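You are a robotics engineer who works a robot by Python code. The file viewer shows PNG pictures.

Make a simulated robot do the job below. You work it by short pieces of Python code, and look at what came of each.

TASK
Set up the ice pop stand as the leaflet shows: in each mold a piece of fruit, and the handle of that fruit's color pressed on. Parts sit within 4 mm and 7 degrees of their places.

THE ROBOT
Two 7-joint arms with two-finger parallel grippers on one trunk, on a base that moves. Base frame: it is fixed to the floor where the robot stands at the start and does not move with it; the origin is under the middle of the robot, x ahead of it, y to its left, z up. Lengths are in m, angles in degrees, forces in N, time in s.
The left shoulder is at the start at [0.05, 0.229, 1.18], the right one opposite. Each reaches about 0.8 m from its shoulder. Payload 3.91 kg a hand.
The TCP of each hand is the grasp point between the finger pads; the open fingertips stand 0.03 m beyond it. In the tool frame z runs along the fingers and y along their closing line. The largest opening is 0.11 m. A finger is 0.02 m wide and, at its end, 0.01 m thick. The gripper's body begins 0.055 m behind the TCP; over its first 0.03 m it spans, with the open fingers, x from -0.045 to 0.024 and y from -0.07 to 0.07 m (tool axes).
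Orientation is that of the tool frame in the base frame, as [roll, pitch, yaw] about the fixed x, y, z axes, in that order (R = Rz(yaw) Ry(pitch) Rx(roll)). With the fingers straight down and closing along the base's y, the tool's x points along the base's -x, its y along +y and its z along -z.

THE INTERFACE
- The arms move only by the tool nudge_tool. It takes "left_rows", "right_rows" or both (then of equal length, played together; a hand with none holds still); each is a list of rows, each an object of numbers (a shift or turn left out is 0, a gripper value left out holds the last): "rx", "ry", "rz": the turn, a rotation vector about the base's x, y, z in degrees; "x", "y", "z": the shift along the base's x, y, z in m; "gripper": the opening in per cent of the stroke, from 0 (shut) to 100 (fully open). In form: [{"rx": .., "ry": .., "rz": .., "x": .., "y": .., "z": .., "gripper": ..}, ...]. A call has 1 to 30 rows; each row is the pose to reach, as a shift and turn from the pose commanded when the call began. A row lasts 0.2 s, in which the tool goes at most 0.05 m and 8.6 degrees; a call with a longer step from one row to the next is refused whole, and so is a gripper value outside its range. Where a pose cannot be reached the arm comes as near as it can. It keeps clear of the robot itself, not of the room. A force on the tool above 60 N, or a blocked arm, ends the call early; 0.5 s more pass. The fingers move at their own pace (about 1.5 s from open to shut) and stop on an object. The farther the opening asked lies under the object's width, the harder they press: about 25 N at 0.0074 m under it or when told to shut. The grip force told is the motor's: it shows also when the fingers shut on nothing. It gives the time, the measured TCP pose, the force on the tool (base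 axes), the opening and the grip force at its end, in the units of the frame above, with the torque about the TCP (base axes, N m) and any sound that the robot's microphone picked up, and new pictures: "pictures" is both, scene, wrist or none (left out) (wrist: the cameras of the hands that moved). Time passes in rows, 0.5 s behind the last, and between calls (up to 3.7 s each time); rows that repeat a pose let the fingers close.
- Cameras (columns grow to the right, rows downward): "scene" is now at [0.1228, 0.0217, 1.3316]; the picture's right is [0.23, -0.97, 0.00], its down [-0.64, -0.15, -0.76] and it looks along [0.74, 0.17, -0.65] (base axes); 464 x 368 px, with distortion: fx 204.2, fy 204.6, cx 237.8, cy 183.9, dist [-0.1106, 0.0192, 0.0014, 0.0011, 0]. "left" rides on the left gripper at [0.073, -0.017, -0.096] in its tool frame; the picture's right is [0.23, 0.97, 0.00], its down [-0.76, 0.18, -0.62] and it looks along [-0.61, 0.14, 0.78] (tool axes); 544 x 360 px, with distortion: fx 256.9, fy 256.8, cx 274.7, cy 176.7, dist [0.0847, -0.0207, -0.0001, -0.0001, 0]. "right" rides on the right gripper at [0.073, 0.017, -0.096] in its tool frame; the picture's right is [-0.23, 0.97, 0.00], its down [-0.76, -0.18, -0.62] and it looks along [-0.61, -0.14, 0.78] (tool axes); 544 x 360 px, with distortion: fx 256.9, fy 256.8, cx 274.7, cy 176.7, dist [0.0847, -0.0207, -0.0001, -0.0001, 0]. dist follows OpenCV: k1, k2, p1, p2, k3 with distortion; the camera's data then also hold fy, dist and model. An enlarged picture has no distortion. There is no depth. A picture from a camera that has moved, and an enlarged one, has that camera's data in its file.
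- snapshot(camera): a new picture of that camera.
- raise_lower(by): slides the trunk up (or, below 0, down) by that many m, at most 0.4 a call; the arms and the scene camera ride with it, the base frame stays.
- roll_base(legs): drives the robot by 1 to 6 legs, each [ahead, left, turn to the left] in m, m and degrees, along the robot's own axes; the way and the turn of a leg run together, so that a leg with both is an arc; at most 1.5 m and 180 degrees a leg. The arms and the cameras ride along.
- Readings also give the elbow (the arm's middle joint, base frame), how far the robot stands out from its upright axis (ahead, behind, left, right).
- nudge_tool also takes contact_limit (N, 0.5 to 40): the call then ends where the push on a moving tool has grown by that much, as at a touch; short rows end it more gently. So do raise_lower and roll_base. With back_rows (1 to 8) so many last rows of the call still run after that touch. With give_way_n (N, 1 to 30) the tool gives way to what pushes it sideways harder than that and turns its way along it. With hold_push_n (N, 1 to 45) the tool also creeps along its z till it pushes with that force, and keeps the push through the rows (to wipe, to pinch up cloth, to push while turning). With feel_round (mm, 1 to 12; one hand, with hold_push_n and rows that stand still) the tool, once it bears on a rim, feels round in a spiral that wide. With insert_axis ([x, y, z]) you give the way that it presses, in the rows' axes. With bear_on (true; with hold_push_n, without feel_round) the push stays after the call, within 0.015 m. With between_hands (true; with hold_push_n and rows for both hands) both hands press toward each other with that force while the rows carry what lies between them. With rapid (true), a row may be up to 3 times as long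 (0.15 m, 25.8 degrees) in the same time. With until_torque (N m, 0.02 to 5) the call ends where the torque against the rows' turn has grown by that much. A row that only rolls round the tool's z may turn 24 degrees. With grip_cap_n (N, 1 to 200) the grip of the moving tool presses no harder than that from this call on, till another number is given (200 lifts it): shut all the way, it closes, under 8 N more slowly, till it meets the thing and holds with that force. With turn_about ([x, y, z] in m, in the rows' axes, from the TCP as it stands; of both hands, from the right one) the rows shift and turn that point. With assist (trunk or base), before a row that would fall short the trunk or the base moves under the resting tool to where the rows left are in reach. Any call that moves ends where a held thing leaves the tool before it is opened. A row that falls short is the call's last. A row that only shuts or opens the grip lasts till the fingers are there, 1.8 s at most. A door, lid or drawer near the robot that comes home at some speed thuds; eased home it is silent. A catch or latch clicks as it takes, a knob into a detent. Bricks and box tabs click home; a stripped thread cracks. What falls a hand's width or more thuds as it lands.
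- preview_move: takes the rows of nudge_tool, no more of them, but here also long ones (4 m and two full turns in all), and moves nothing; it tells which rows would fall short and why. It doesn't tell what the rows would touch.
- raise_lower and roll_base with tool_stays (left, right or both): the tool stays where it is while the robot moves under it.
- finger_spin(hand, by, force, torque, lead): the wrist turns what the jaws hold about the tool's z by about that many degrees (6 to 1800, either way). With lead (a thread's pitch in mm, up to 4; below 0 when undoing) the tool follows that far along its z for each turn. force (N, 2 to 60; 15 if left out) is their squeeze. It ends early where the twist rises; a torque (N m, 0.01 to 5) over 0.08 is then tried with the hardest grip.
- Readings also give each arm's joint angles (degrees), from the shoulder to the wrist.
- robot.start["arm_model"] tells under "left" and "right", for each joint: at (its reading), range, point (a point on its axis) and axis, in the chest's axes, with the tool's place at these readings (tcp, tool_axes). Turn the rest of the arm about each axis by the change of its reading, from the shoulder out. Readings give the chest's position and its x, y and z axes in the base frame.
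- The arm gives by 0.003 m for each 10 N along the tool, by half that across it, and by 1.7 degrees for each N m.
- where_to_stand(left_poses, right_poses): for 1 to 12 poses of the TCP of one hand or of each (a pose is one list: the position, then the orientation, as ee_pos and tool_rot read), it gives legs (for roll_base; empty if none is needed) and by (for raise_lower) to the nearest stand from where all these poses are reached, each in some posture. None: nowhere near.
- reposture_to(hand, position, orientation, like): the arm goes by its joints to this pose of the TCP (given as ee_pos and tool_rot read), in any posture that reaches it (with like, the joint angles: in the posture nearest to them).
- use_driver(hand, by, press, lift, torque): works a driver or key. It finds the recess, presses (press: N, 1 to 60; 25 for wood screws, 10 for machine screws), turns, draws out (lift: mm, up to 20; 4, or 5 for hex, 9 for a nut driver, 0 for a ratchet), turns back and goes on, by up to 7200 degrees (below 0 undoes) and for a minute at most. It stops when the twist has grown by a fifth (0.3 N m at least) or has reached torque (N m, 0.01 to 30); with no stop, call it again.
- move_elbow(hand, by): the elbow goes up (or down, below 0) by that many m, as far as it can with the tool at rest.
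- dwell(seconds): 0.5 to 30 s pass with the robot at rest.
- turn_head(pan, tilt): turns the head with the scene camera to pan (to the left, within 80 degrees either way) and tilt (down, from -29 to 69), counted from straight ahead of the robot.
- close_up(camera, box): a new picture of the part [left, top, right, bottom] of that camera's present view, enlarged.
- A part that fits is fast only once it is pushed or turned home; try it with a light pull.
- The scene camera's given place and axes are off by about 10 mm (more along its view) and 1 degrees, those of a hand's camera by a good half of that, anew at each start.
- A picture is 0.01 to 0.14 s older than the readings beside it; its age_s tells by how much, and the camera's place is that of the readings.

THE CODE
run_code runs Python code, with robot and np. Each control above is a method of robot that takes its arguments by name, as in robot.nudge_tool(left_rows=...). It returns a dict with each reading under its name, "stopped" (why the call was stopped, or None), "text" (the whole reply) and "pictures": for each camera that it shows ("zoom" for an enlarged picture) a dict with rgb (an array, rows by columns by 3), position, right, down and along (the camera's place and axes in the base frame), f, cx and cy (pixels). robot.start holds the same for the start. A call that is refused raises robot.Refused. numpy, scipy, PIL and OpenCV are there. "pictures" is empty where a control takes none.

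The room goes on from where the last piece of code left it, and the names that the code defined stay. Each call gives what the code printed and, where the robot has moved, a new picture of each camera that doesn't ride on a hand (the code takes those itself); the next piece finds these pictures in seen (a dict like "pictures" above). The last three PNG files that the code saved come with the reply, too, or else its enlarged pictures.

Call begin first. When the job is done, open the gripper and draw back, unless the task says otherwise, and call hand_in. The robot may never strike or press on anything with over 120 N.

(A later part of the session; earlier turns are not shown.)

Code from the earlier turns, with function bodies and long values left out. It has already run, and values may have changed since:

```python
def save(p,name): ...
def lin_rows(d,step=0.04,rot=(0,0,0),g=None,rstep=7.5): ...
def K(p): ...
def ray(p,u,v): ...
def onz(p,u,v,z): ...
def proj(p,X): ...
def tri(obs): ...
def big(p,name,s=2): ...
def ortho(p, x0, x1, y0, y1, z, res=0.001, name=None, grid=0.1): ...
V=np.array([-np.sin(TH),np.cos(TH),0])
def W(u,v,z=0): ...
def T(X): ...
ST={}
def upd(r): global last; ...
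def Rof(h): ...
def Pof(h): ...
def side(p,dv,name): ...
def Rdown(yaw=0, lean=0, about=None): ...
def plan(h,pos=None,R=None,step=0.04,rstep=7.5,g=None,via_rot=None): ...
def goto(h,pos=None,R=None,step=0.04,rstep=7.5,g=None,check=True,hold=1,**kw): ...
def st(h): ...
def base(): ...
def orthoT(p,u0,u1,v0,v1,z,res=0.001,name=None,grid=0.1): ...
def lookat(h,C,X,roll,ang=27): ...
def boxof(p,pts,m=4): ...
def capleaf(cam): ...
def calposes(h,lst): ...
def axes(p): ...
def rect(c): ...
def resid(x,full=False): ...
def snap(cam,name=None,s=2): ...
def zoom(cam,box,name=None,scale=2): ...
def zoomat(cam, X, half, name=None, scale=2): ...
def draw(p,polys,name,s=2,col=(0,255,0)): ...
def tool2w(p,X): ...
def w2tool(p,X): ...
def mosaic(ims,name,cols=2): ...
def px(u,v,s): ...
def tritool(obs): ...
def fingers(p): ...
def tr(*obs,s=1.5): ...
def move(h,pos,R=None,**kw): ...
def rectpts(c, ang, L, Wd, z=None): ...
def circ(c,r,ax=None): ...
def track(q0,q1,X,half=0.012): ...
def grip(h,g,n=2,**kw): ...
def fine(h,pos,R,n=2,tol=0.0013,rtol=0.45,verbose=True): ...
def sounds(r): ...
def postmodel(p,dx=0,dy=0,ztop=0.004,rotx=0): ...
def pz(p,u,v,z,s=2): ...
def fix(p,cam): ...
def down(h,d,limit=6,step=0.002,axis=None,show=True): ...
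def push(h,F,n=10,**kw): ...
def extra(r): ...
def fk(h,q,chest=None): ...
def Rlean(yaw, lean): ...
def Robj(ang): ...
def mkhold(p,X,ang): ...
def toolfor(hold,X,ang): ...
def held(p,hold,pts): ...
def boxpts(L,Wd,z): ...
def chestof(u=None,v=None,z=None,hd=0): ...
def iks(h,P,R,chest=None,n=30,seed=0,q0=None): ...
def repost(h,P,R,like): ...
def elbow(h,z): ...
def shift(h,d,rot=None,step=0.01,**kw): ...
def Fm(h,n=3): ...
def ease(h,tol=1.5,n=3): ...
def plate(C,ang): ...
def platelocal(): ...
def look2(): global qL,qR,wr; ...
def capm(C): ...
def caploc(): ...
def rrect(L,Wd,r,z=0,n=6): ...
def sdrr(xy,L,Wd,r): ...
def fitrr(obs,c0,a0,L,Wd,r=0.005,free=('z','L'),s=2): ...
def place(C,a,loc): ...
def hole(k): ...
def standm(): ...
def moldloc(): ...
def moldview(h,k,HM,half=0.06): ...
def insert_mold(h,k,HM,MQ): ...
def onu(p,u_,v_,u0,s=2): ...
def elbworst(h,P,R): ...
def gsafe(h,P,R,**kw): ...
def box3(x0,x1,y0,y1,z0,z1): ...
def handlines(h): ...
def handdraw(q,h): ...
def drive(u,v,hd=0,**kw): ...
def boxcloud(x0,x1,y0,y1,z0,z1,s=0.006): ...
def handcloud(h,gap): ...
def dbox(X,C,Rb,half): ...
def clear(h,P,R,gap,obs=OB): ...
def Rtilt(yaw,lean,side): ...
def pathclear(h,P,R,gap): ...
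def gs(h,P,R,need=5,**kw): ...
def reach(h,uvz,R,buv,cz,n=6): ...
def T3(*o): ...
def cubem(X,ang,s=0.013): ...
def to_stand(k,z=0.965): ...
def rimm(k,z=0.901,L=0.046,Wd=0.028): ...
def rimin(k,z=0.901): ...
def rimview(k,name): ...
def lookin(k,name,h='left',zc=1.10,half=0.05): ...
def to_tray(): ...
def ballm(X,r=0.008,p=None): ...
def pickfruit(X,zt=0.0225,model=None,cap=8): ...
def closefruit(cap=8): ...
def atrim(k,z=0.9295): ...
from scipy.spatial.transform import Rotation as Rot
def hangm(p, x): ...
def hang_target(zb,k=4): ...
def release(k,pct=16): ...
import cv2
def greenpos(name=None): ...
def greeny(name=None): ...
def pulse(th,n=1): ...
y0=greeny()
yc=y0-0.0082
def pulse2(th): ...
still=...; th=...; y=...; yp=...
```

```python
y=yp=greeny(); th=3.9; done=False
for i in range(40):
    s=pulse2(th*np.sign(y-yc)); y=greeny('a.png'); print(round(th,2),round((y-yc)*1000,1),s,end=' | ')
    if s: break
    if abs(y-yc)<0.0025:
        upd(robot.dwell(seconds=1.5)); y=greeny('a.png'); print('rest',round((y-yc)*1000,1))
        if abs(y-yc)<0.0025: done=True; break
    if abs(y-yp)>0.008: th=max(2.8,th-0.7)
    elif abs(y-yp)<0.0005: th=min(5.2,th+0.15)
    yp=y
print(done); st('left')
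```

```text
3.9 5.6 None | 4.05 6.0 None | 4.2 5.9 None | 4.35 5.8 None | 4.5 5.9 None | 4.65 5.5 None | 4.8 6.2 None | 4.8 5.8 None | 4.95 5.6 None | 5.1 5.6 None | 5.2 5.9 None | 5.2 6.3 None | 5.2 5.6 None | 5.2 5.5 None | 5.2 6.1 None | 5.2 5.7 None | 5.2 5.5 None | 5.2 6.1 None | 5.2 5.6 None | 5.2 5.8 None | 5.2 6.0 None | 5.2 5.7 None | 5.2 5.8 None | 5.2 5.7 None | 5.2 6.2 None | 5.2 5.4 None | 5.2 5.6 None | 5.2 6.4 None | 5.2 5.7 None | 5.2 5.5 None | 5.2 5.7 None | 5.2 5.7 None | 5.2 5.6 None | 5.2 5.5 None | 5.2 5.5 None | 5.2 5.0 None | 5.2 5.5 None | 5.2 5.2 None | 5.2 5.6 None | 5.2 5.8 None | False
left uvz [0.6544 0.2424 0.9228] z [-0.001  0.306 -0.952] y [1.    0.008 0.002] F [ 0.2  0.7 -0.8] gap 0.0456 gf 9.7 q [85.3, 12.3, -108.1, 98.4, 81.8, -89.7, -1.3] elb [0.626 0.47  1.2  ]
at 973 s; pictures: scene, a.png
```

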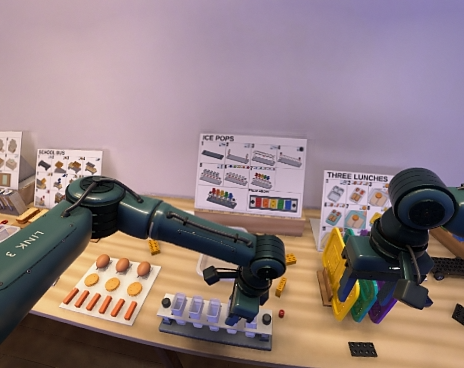

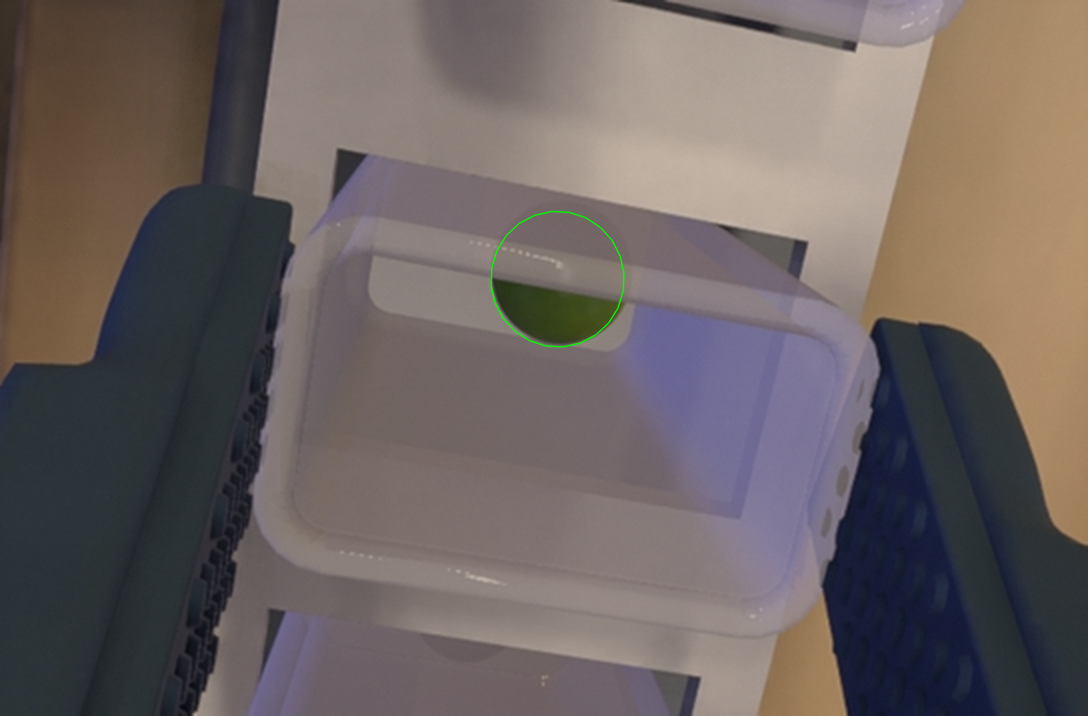

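```python
y=yp=greeny(); th=5.4; done=False
for i in range(45):
    s=pulse2(th*np.sign(y-yc)); y=greeny('a.png'); print(round(th,2),round((y-yc)*1000,1),s or '',end=' | ')
    if s: break
    if abs(y-yc)<0.0028:
        upd(robot.dwell(seconds=1.5)); y=greeny('a.png'); print('rest',round((y-yc)*1000,1))
        if abs(y-yc)<0.0028: done=True; break
    if abs(y-yp)>0.006: th=2.6
    elif abs(y-yp)<0.0008: th=min(6.8,th+0.3)
    yp=y
print(done); st('left');base()
```

```text
5.4 5.5  | 5.7 5.4  | 6.0 -6.3  | 2.6 -6.2  | 2.9 -7.1  | 2.9 -6.3  | 3.2 -6.2  | 3.5 4.8  | 2.6 6.6  | 2.6 6.5  | 2.9 6.4  | 3.2 6.3  | 3.5 6.5  | 3.8 6.6  | 4.1 6.6  | 4.4 6.5  | 4.7 7.4  | 4.7 6.6  | 5.0 6.4  | 5.3 6.5  | 5.6 6.6  | 5.9 6.2  | 6.2 6.1  | 6.5 5.9  | 6.8 5.9  | 6.8 6.5  | 6.8 6.2  | 6.8 5.7  | 6.8 6.1  | 6.8 -6.4  | 2.6 -7.1  | 2.9 -5.5  | 2.9 -5.5  | 3.2 -6.9  | 3.2 2.7  | rest 5.5
2.6 5.9  | 2.9 6.1  | 3.2 6.7  | 3.5 5.8  | 3.5 6.0  | 3.8 6.1  | 4.1 5.8  | 4.4 6.0  | 4.7 6.2  | 5.0 6.0  | False
left uvz [0.6559 0.2416 0.9231] z [ 0.002  0.306 -0.952] y [1.    0.004 0.003] F [ 0.2  0.1 -0.1] gap 0.0456 gf 9.2 q [86.7, 11.4, -110.6, 97.7, 83.0, -87.3, -1.4] elb [0.624 0.464 1.209]
base uv [0.2712 0.1972] hd -0.2 chest z 1.2353 out [0.443, 0.295, 0.331, 0.523]
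at 1030 s; pictures: scene, a.png
```

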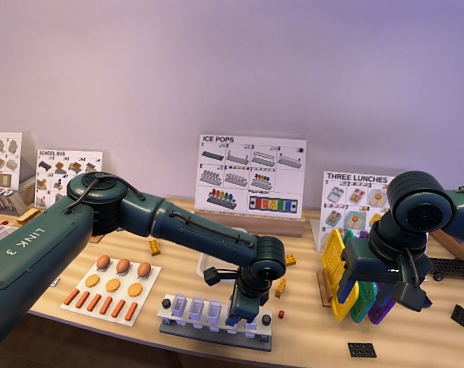

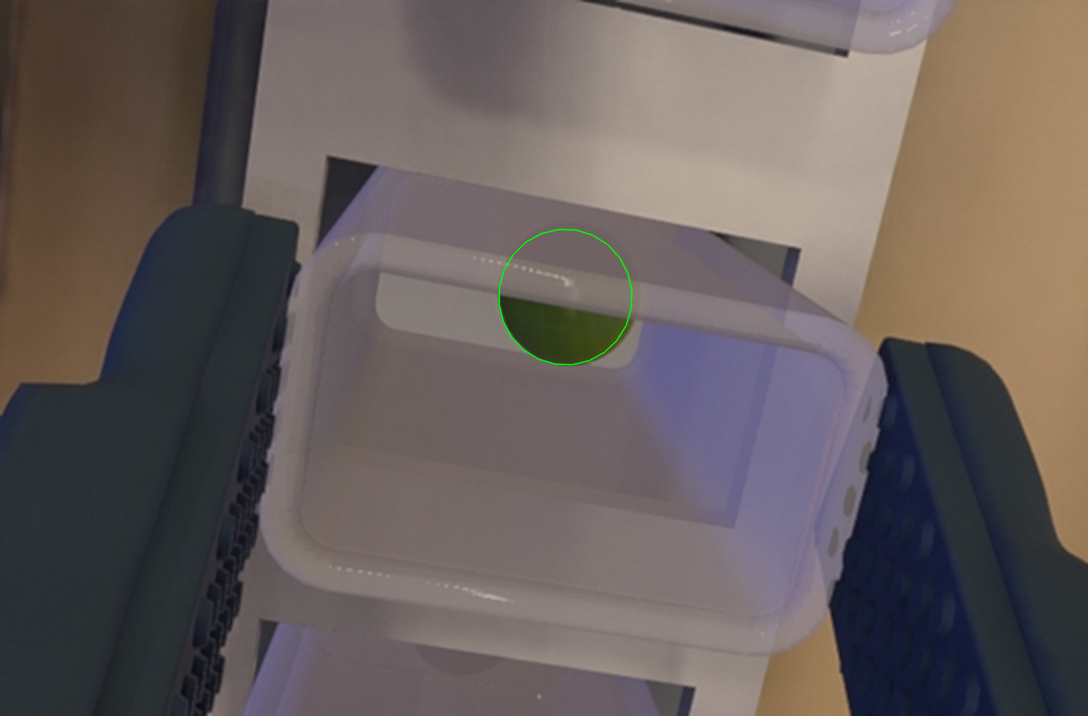

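```python
q=zoomat('left',hole(4),0.04)
shift('left',0.001*V)
down('left',0.010,limit=2)
st('left')
grip('left',60)
q=zoomat('left',hole(4),0.05)
draw(q,[rimm(4),rimm(3),rimm(5)]+[np.array(a) for a in standm()],'a.png')
shift('left',np.array([0,0,0.06]))
q=lookin(4,'b.png')
goto('left',W(0.655,0.30,1.06),Rdown(-45))
goto('left',W(0.64,0.30,1.03),Rdown(0))
q=zoomat('left',hole(3),0.14)
draw(q,[rimm(k) for k in range(1,6)]+[np.array(a) for a in standm()],'c.png')
```

```text
down: stopped in row 5 (left hand): the force on the tool changed by as much as was asked; the commanded pose now lies on the row's line, as far along as the tool got [0.6549 0.244  0.9176] F [ 0.5 -0.2  0.2] M [ 0.03 -0.02  0.01] []
left uvz [0.6549 0.244  0.9176] z [ 0.002  0.307 -0.952] y [1.    0.002 0.003] F [ 0.5 -0.2  0.2] gap 0.0456 gf 8.9 q [86.1, 11.5, -111.0, 97.6, 82.2, -86.8, -1.3] elb [0.627 0.464 1.205]
gap 0.0667 gf 0.1 F [ 0.5 -0.4 -0.5]
[0.673 0.208 0.986]
at 1039 s; pictures: scene, a.png, b.png, c.png
```

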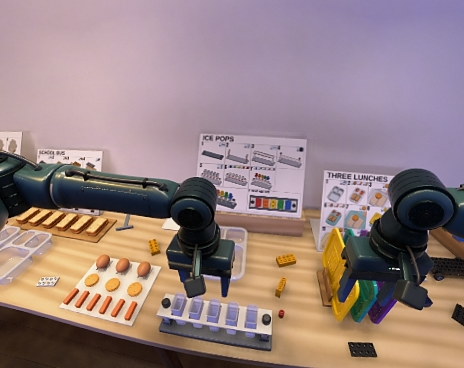

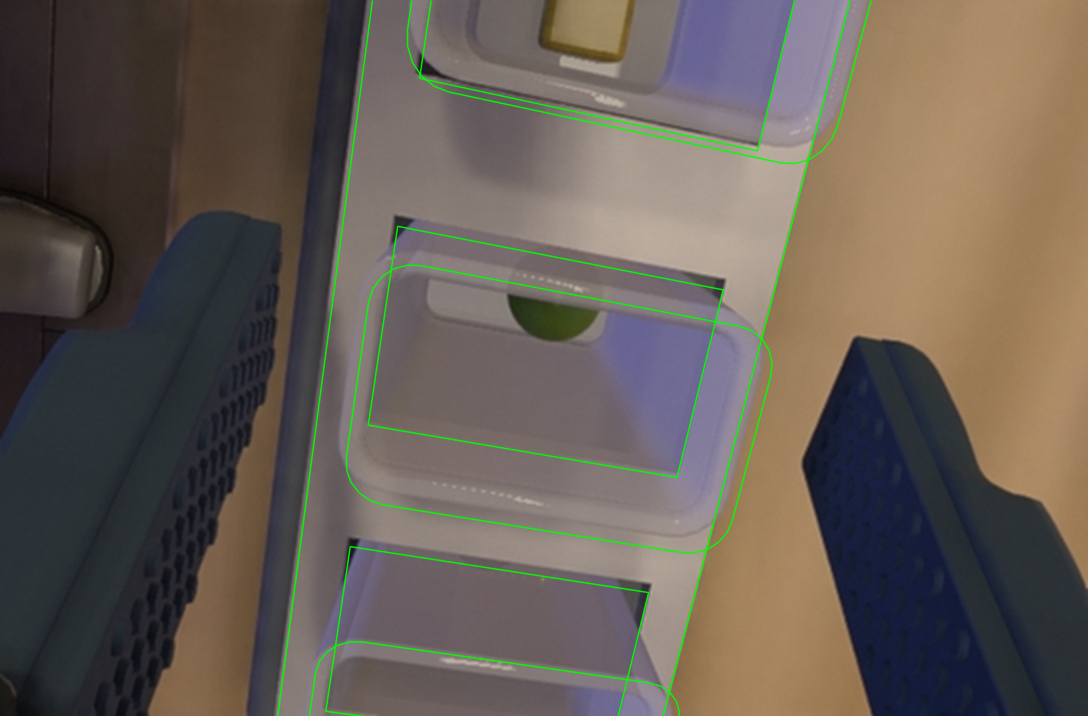

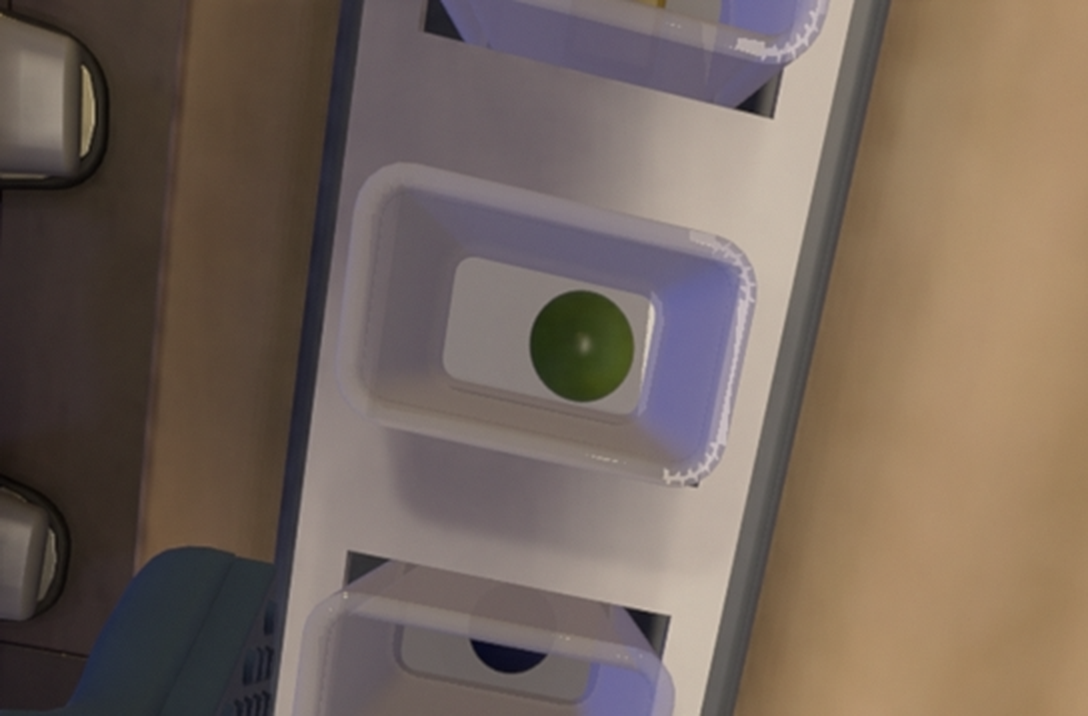

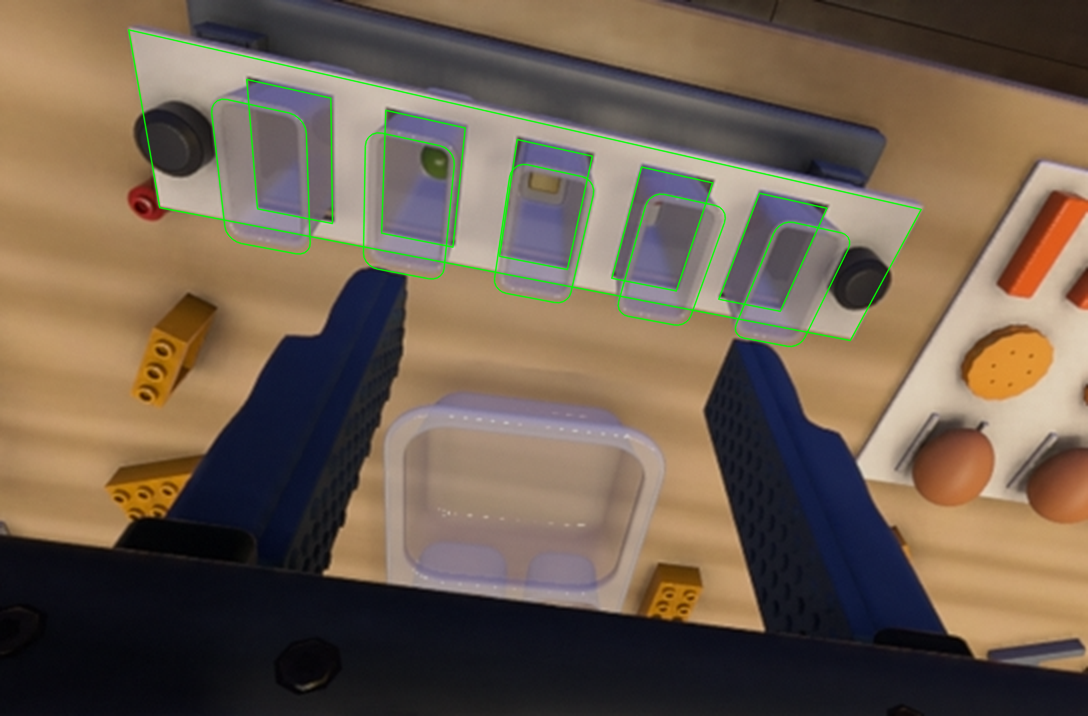

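```python
goto('left',W(0.64,0.42,1.16),Rdown(0))
goto('right',W(0.63,0.13,1.14),Rdown(0))
grip('right',30)
st('right');base()
drive(0.27,-0.20,0)
upd(robot.turn_head(pan=-35,tilt=32))
p=zoomat('scene',W(1.05,-0.6,0.86),0.22,'a.png')
```

```text
err [ 0.003  -0.002  -0.0029]
gap 0.0329 gf 0.1 F [-0.1 -0.4 -0.3]
right uvz [0.6331 0.128  1.1371] z [-0.003 -0.003 -1.   ] y [-0.     1.    -0.003] F [-0.1 -0.4 -0.3] gap 0.0329 gf 0.1 q [95.2, 27.4, -78.0, 113.8, 100.2, -101.4, 87.7] elb [ 0.601 -0.165  1.265]
base uv [0.2712 0.1972] hd -0.2 chest z 1.2349 out [0.414, 0.295, 0.543, 0.415]
base uv [ 0.2667 -0.2074] hd -0.2 chest z 1.2354 out [0.414, 0.295, 0.544, 0.415]
at 1049 s; pictures: scene, a.png
```

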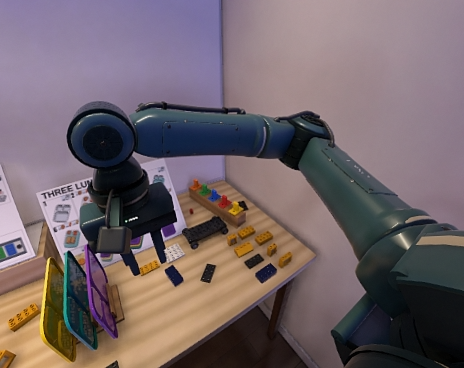

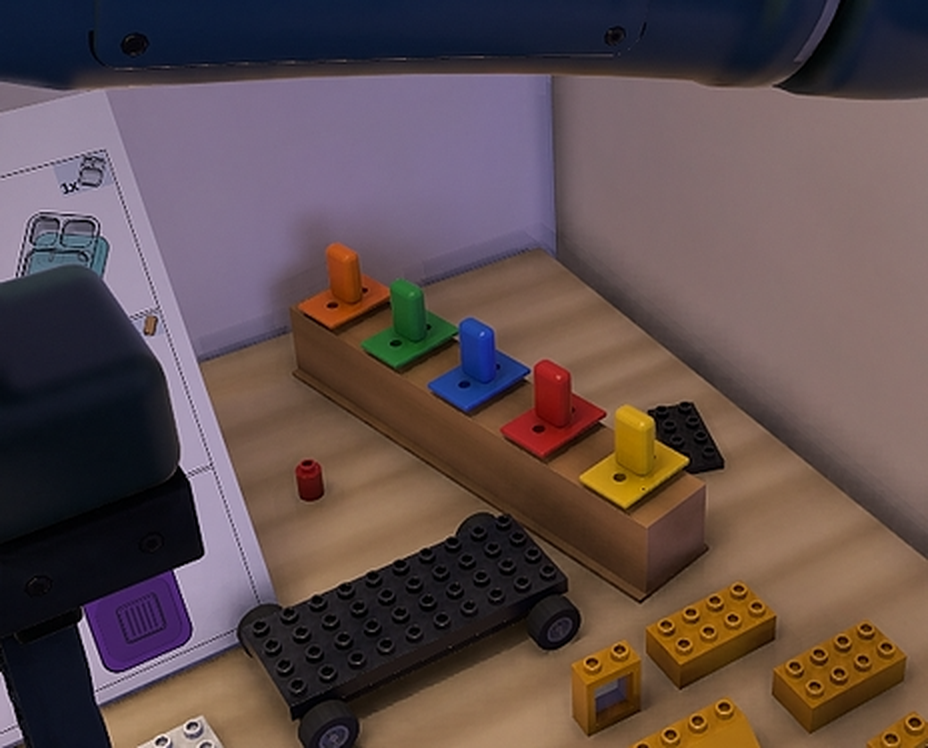

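```python
drive(0.455,-0.205,0)
upd(robot.raise_lower(by=1.14-ST['chest position'][2])); base()
st('right');st('left')
gs('right',W(0.86,-0.50,1.02),Rlean(5,10))
gs('right',W(0.88,-0.58,0.98),Rlean(13,15))
st('right')
ha=zoomat('right',W(1.04,-0.62,0.86),0.15,'a.png')
```

```text
base uv [ 0.4216 -0.2059] hd 0.1 chest z 1.2362 out [0.414, 0.295, 0.543, 0.416]
Traceback (most recent call last):
  File "code182", line 1, in <module>
    drive(0.455,-0.205,0)
    ~~~~~^^^^^^^^^^^^^^^^
  File "code120", line 12, in drive
    if r['stopped']: raise Exception('DRIVE STOPPED '+r['stopped'])
                     ^^^^^^^^^^^^^^^^^^^^^^^^^^^^^^^^^^^^^^^^^^^^^^
Exception: DRIVE STOPPED stopped in leg 1: the robot was blocked (the scanner: something stands in the base's way); the commanded pose is now the measured one
at 1055 s; pictures: scene
```

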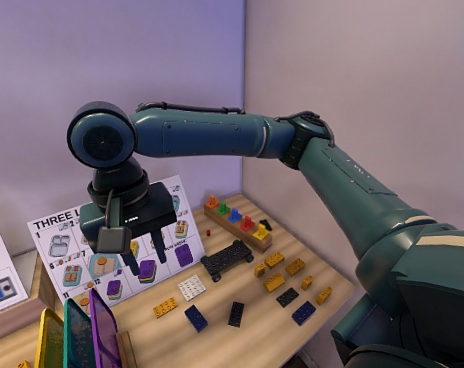

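```python
drive(0.38,-0.205,0)
upd(robot.raise_lower(by=1.14-ST['chest position'][2])); base()
drive(0.452,-0.205,0)
st('right');st('left')
gs('right',W(0.86,-0.50,1.02),Rlean(5,10))
gs('right',W(0.88,-0.58,0.98),Rlean(13,15))
st('right')
ha=zoomat('right',W(1.04,-0.62,0.86),0.15,'a.png')
```

```text
base uv [ 0.3816 -0.2013] hd 0.2 chest z 1.2367 out [0.413, 0.295, 0.543, 0.416]
base uv [ 0.3813 -0.2013] hd 0.2 chest z 1.139 out [0.415, 0.295, 0.543, 0.416]
base uv [ 0.4495 -0.2072] hd -0.3 chest z 1.1378 out [0.415, 0.295, 0.543, 0.416]
right uvz [ 0.8172 -0.269   1.0423] z [-0.003 -0.003 -1.   ] y [-0.002  1.    -0.003] F [ 0.4  0.5 -0.3] gap 0.0329 gf 0.0 q [95.2, 27.5, -77.9, 113.7, 100.3, -101.5, 87.6] elb [ 0.784 -0.56   1.171]
left uvz [0.8232 0.0237 1.065 ] z [ 0.003  0.002 -1.   ] y [-0.     1.     0.002] F [-0.   0.4 -0.5] gap 0.0667 gf 0.0 q [109.5, 58.6, -89.5, 120.2, 107.4, -99.6, 63.2] elb [0.675 0.278 1.199]
{'leaflet': 186, 'handles': 146, 'wall': 349, 'side': 212}
reach 0.338 worst elbow v -0.72
Traceback (most recent call last):
  File "code183", line 5, in <module>
    gs('right',W(0.86,-0.50,1.02),Rlean(5,10))
    ~~^^^^^^^^^^^^^^^^^^^^^^^^^^^^^^^^^^^^^^^^
  File "code122", line 7, in gs
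    r=gsafe(h,P,R,**kw);st(h)
  File "code117", line 10, in gsafe
    assert m>-0.70
           ^^^^^^^
AssertionError
at 1059 s; pictures: scene
```

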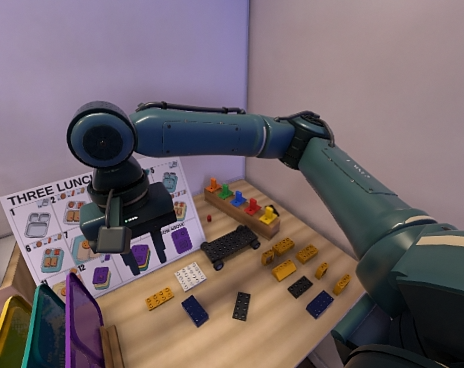

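```python
drive(0.45,-0.135,0)
gs('right',W(0.88,-0.50,1.00),Rlean(5,5))
gs('right',W(0.90,-0.58,0.98),Rlean(13,10))
ha=zoomat('right',W(1.02,-0.62,0.86),0.15,'a.png')
```

```text
base uv [ 0.4509 -0.135 ] hd 0.1 chest z 1.1395 out [0.415, 0.295, 0.544, 0.415]
{'leaflet': 161, 'handles': 127, 'wall': 323, 'side': 212}
reach 0.389 worst elbow v -0.656
right uvz [ 0.8821 -0.5005  0.9982] z [ 0.09   0.012 -0.996] y [-0.093  0.996  0.003] F [-0.2 -1.2 -0.4] gap 0.0329 gf 0.0 q [88.9, 73.7, -80.1, 108.4, 90.0, -93.9, 29.4] elb [ 0.609 -0.655  1.143]
{'leaflet': 158, 'handles': 66, 'wall': 306, 'side': 127}
reach 0.429 worst elbow v -0.665
err [-0.0028  0.0015  0.0023]
right uvz [ 0.8972 -0.5785  0.9823] z [ 0.17   0.036 -0.985] y [-0.22   0.976 -0.002] F [ 0.6 -0.1  0.4] gap 0.0329 gf 0.1 q [85.0, 79.9, -79.3, 99.2, 88.8, -85.9, 6.6] elb [ 0.578 -0.662  1.137]
at 1064 s; pictures: scene, a.png
```

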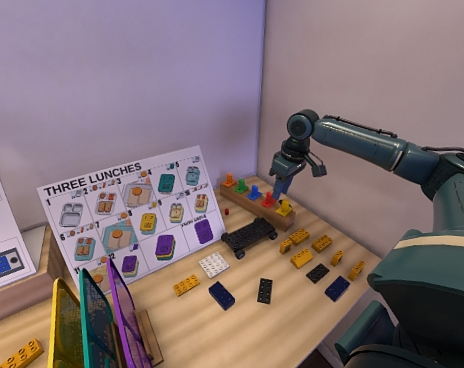

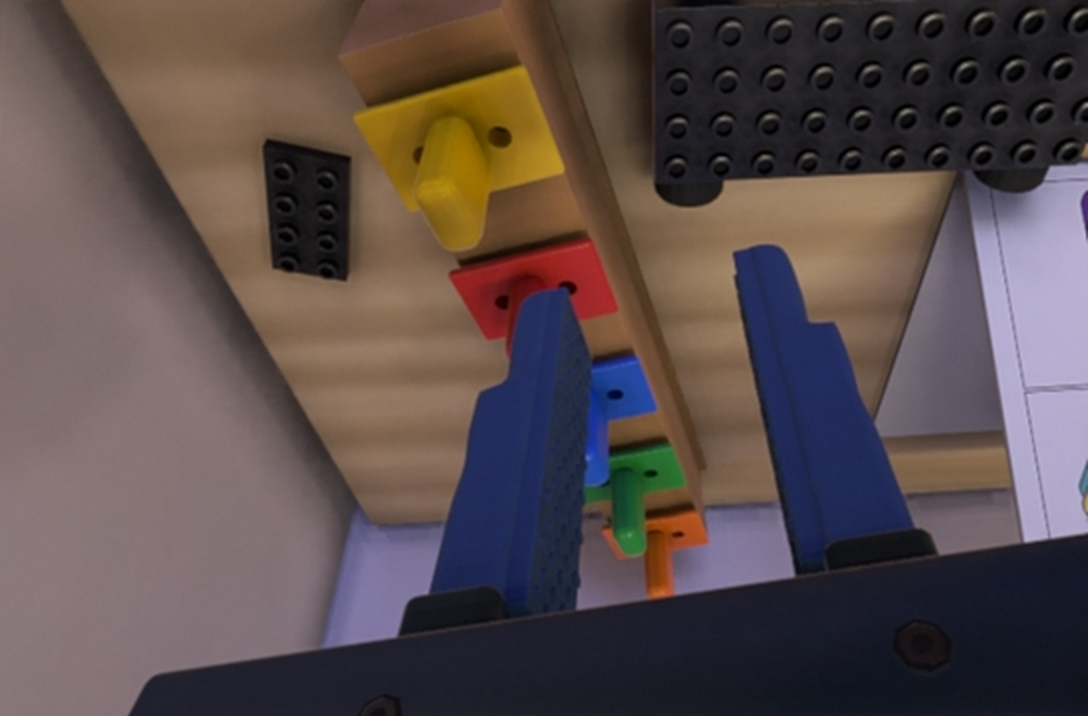

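```python
gs('right',W(0.955,-0.632,0.955),Rlean(13,0))
hb=zoomat('right',W(0.97,-0.632,0.86),0.09,'a.png')
gs('right',W(0.97,-0.58,0.96),Rlean(-45,10))
hc=zoomat('right',W(0.99,-0.632,0.86),0.11,'b.png')
hs=zoomat('scene',W(0.99,-0.632,0.86),0.10,'c.png')
```

```text
{'leaflet': 170, 'handles': 41, 'wall': 241, 'side': 79}
reach 0.525 worst elbow v -0.666
right uvz [ 0.9571 -0.6318  0.956 ] z [-0.003  0.005 -1.   ] y [-0.225  0.974  0.005] F [-0.1  0.2 -0.4] gap 0.0329 gf 0.1 q [86.2, 64.0, -83.3, 68.3, 87.4, -92.7, -8.9] elb [ 0.66  -0.633  1.133]
{'leaflet': 117, 'handles': 42, 'wall': 222, 'side': 79}
reach 0.483 worst elbow v -0.636
err [-0.0017  0.0012 -0.0028]
right uvz [ 0.9683 -0.5788  0.9572] z [ 0.114 -0.129 -0.985] y [ 0.708  0.706 -0.01 ] F [ 0.2 -0.3 -0.4] gap 0.0329 gf 0.1 q [85.7, 64.1, -83.4, 83.2, 78.7, -88.6, 63.9] elb [ 0.656 -0.634  1.131]
at 1068 s; pictures: scene, a.png, b.png, c.png
```

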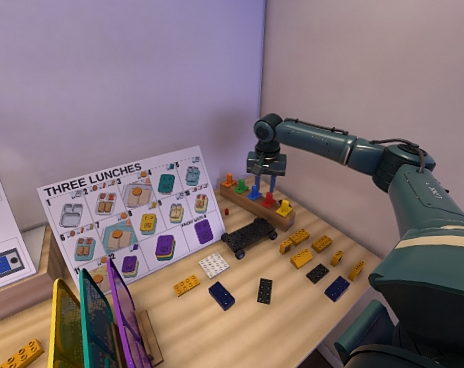

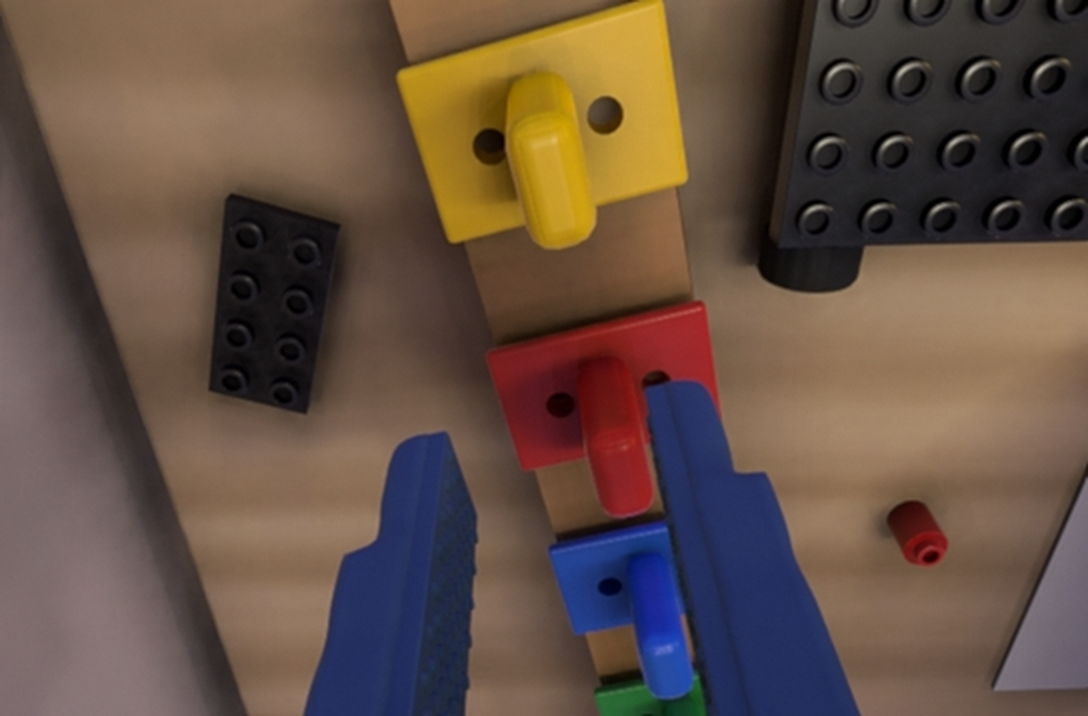

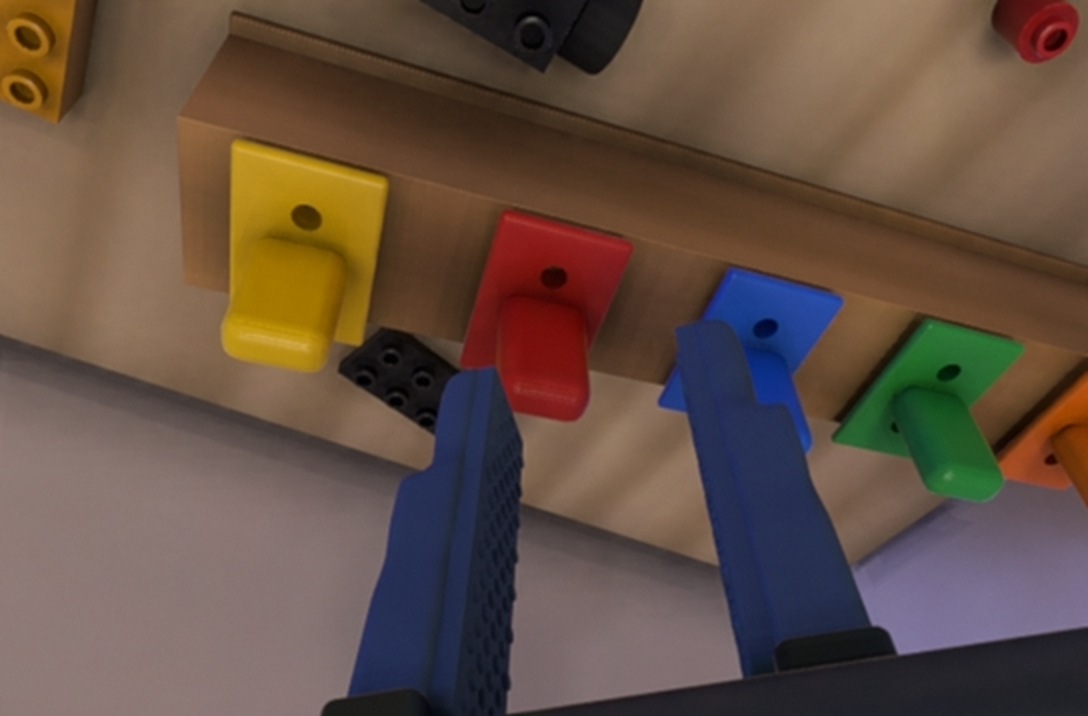

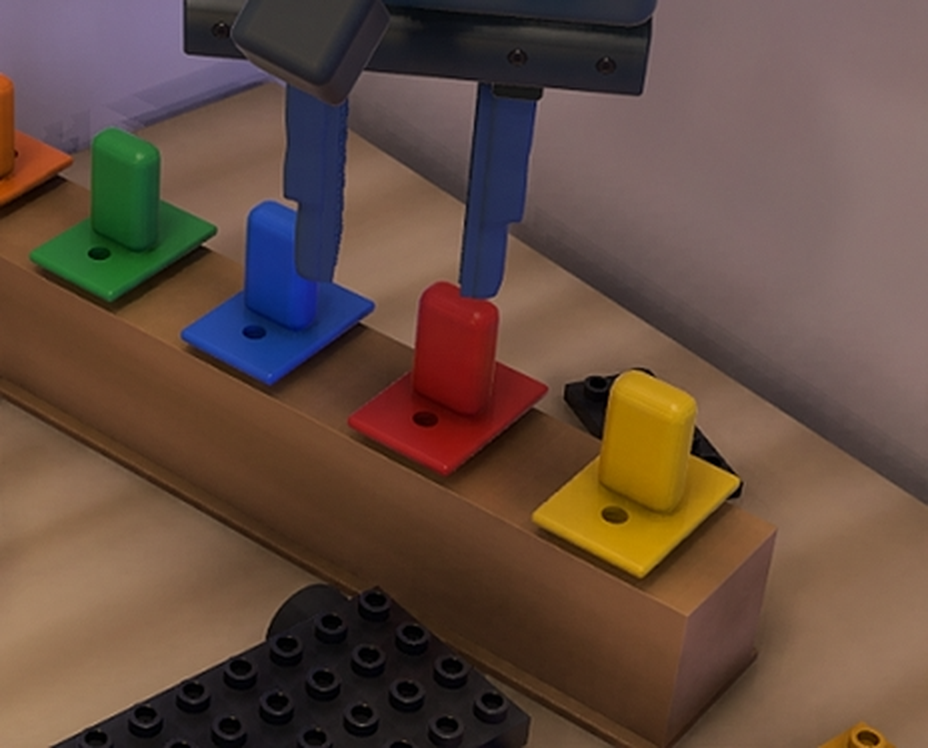

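```python
def TT(*o): return T(tr(*o,s=2))
print('yellow lid')
YL=[TT((ha,526,67),(hb,663,-2),(hc,232,140)),TT((ha,565,174),(hb,688,182),(hc,389,178)),TT((ha,411,211),(hb,449,244),(hc,361,346)),TT((ha,353,116),(hb,396,74))]
print('hole');TT((ha,500,137),(hb,605,115),(hc,307,217))
print('red lid')
RL=[TT((ha,591,239),(hb,705,302),(hc,504,211)),TT((ha,619,311),(hc,633,242)),TT((ha,489,340),(hb,524,471)),TT((ha,449,273),(hb,486,353),(hc,460,367))]
TT((hb,657,381),(hc,554,277))
print('blue');TT((ha,637,355),(hc,730,268));TT((ha,657,409),(hc,843,297));TT((hb,549,547),(hc,658,405));TT((ha,615,394),(hc,765,327))
print('green');TT((ha,669,443),(hc,925,319));TT((ha,685,485),(hc,1024,345));TT((ha,651,473),(hc,949,373))
print('tab top yellow');TT((ha,450,212),(hb,556,180),(hc,275,348))
print('tab top red');TT((hb,622,474),(hc,544,404))
for L in (YL,RL):
    L=np.array(L); print(L.mean(0),[np.round(np.linalg.norm(L[i]-L[(i+1)%4]),4) for i in range(4)], np.degrees(np.arctan2(*((L[1]-L[0]+L[2]-L[3])[[1,0]]))),np.degrees(np.arctan2(*((L[0]-L[3]+L[1]-L[2])[[1,0]])))-90)
```

```text
yellow lid
[ 0.8981 -0.5953  0.9584] [45.2, 63.6, 40.1]
[ 0.9292 -0.6008  0.8614] [1.5, 1.2, 1.0]
[ 0.9417 -0.6531  0.8621] [1.3, 1.2, 0.3]
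[ 0.9075 -0.6616  0.8619] [1.1, 1.1]
hole
[ 0.9152 -0.6195  0.8628] [1.2, 1.1, 0.4]
red lid
[ 0.9569 -0.5942  0.861 ] [0.9, 0.8, 0.2]
[ 0.9898 -0.5845  0.8635] [0.8, 0.8]
[ 1.0054 -0.6376  0.8603] [1.1, 1.1]
[ 0.9694 -0.6462  0.8618] [1.2, 1.2, 0.5]
[ 0.9775 -0.6048  0.8613] [0.3, 0.3]
blue
[ 1.0178 -0.5784  0.8615] [0.1, 0.1]
[ 1.0521 -0.5697  0.8624] [0.6, 0.6]
[ 1.0323 -0.6316  0.8598] [0.5, 0.5]
[ 1.0386 -0.588   0.864 ] [0.4, 0.4]
green
[ 1.0806 -0.5638  0.8607] [0.5, 0.5]
[ 1.1147 -0.555   0.8623] [0.9, 0.9]
[ 1.1005 -0.5727  0.8644] [0.0, 0.0]
tab top yellow
[ 0.9174 -0.631   0.8979] [1.1, 0.9, 0.7]
tab top red
[ 0.9804 -0.6169  0.8978] [0.6, 0.6]
[ 0.9191 -0.6277  0.886 ] [np.float64(0.102), np.float64(0.0537), np.float64(0.0352), np.float64(0.1175)] 2.658685604352427 10.458244472917329
[ 0.9804 -0.6156  0.8616] [np.float64(0.0343), np.float64(0.0554), np.float64(0.037), np.float64(0.0534)] 14.909184787874201 14.988926083193121
at 1068 s; pictures: none, as the robot has not moved
```

```python
HD={'yellow':(0.9184,-0.6312),'red':(0.9804,-0.6156),'blue':(1.0422,-0.6005),'green':(1.1045,-0.5855),'orange':(1.1665,-0.5700)}
HA=14.4; HZ=0.8618
def Rloc(a): return Rot.from_euler('z',7.2+a,degrees=True)
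def rect3(L,Wd,z): return np.array([[L/2*i,Wd/2*j,z] for i,j in [(-1,-1),(1,-1),(1,1),(-1,1),(-1,-1)]])
def circ3(x,y,z,r): 
    t=np.linspace(0,2*np.pi,17); return np.stack([x+r*np.cos(t),y+r*np.sin(t),z+0*t],1)
HLOC=[rect3(0.054,0.036,0),rect3(0.012,0.024,0.036),circ3(0.012,0,0,0.0035),circ3(-0.012,0,0,0.0035)]
def hm(X,R,loc=None): return [R.apply(L)+X for L in (loc or HLOC)]
print(type(ha['R']))
def QR(q): return q['R'] if isinstance(q['R'],Rot) else Rot.from_matrix(q['R'])
allh=sum([hm(W(*HD[c],HZ),Rloc(HA-90)) for c in HD],[])
draw(hc,allh,'b.png')
grip('right',27)
X=W(*HD['yellow'],HZ)
R=Rlean(HA,0)
gs('right',W(0.94,-0.62,0.96),R)
move('right',X+np.array([0,0,0.036+0.035]),R)
st('right')
q=zoomat('right',X+np.array([0,0,0.02]),0.05)
draw(q,allh,'a.png')
print(w2tool(q,X))
```

```text
<class 'scipy.spatial.transform._rotation.Rotation'>
gap 0.0298 gf 0.0 F [-1.1 -0.5  0. ]
{'leaflet': 116, 'handles': 44, 'wall': 223, 'side': 91}
reach 0.507 worst elbow v -0.642
right uvz [ 0.9406 -0.6201  0.9606] z [ 0.004  0.005 -1.   ] y [-0.245  0.969  0.003] F [0.9 0.6 0.7] gap 0.0298 gf 0.1 q [85.1, 67.5, -82.0, 75.6, 87.5, -92.7, -6.4] elb [ 0.638 -0.643  1.137]
right uvz [ 0.918  -0.6305  0.9332] z [-0.005 -0.001 -1.   ] y [-0.25   0.968 -0.   ] F [-0.2  0.   0. ] gap 0.0298 gf 0.1 q [81.5, 71.6, -82.5, 79.5, 87.5, -89.1, -6.8] elb [ 0.619 -0.652  1.131]
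[-0.0004 -0.0009  0.072 ]
at 1071 s; pictures: scene, b.png, a.png
```

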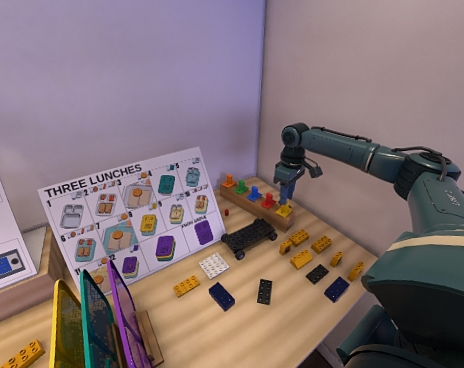

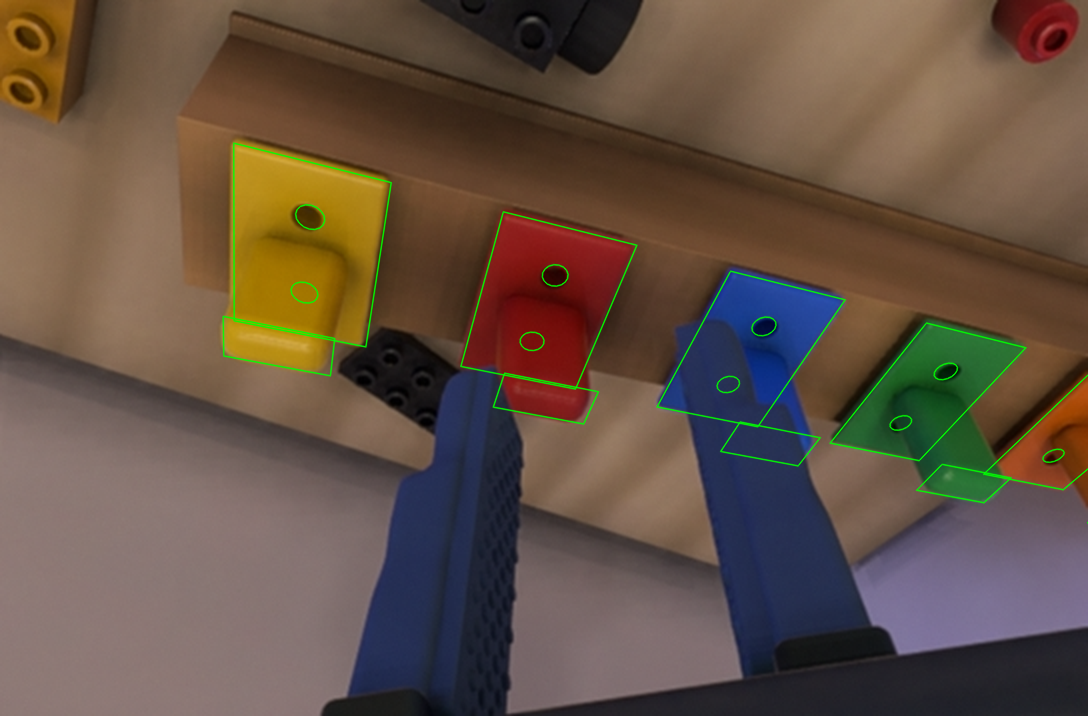

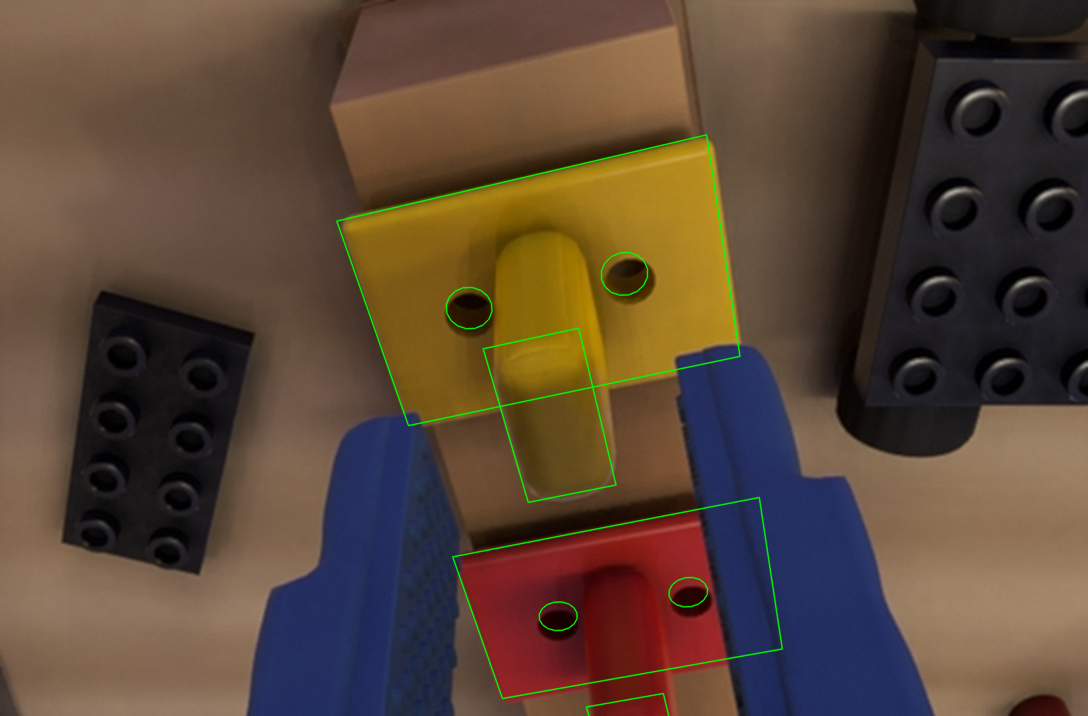

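```python
HZ=0.8625
X=W(*HD['yellow'],HZ)
down('right',Pof('right')[2]-(HZ+0.034),limit=3)
q0=zoomat('right',X+np.array([0,0,0.015]),0.045); draw(q0,hm(X,Rloc(HA-90)),'a.png'); t=w2tool(q0,X); print(t)
if abs(t[1])>0.0012: shift('right',q0['R'].apply([0,t[1],0]))
grip('right',0,grip_cap_n=200)
q1=zoomat('right',X+np.array([0,0,0.015]),0.045); draw(q1,hm(X,Rloc(HA-90)),'b.png'); print(w2tool(q1,X))
st('right')
down('right',0.065,limit=5,step=0.003,axis=np.array([0,0,1.]))
st('right')
hs=zoomat('scene',X+np.array([0,0,0.03]),0.07,'c.png')
```

```text
down: None [ 0.9181 -0.6304  0.8974] F [ 0.3 -0.6 -0.3] M [-0.01  0.01 -0.01] []
[ 0.0014 -0.0006  0.0344]
gap 0.0124 gf 24.9 F [0.6 0.5 0.7]
[ 0.0013 -0.0006  0.0343]
right uvz [ 0.918  -0.6304  0.8973] z [-0.005 -0.001 -1.   ] y [-0.25   0.968 -0.   ] F [0.6 0.5 0.7] gap 0.0124 gf 24.9 q [77.2, 70.8, -83.4, 78.5, 87.0, -84.1, -7.0] elb [ 0.621 -0.648  1.12 ]
down: None [ 0.918  -0.6321  0.9602] F [-1.5  0.5 -0.3] M [0.   0.02 0.01] []
right uvz [ 0.918  -0.6321  0.9602] z [-0.005 -0.001 -1.   ] y [-0.25   0.968 -0.   ] F [-1.5  0.5 -0.3] gap 0.0124 gf 24.8 q [82.9, 71.6, -79.4, 79.3, 87.1, -93.7, -7.1] elb [ 0.62  -0.648  1.134]
at 1081 s; pictures: scene, a.png, b.png, c.png
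```

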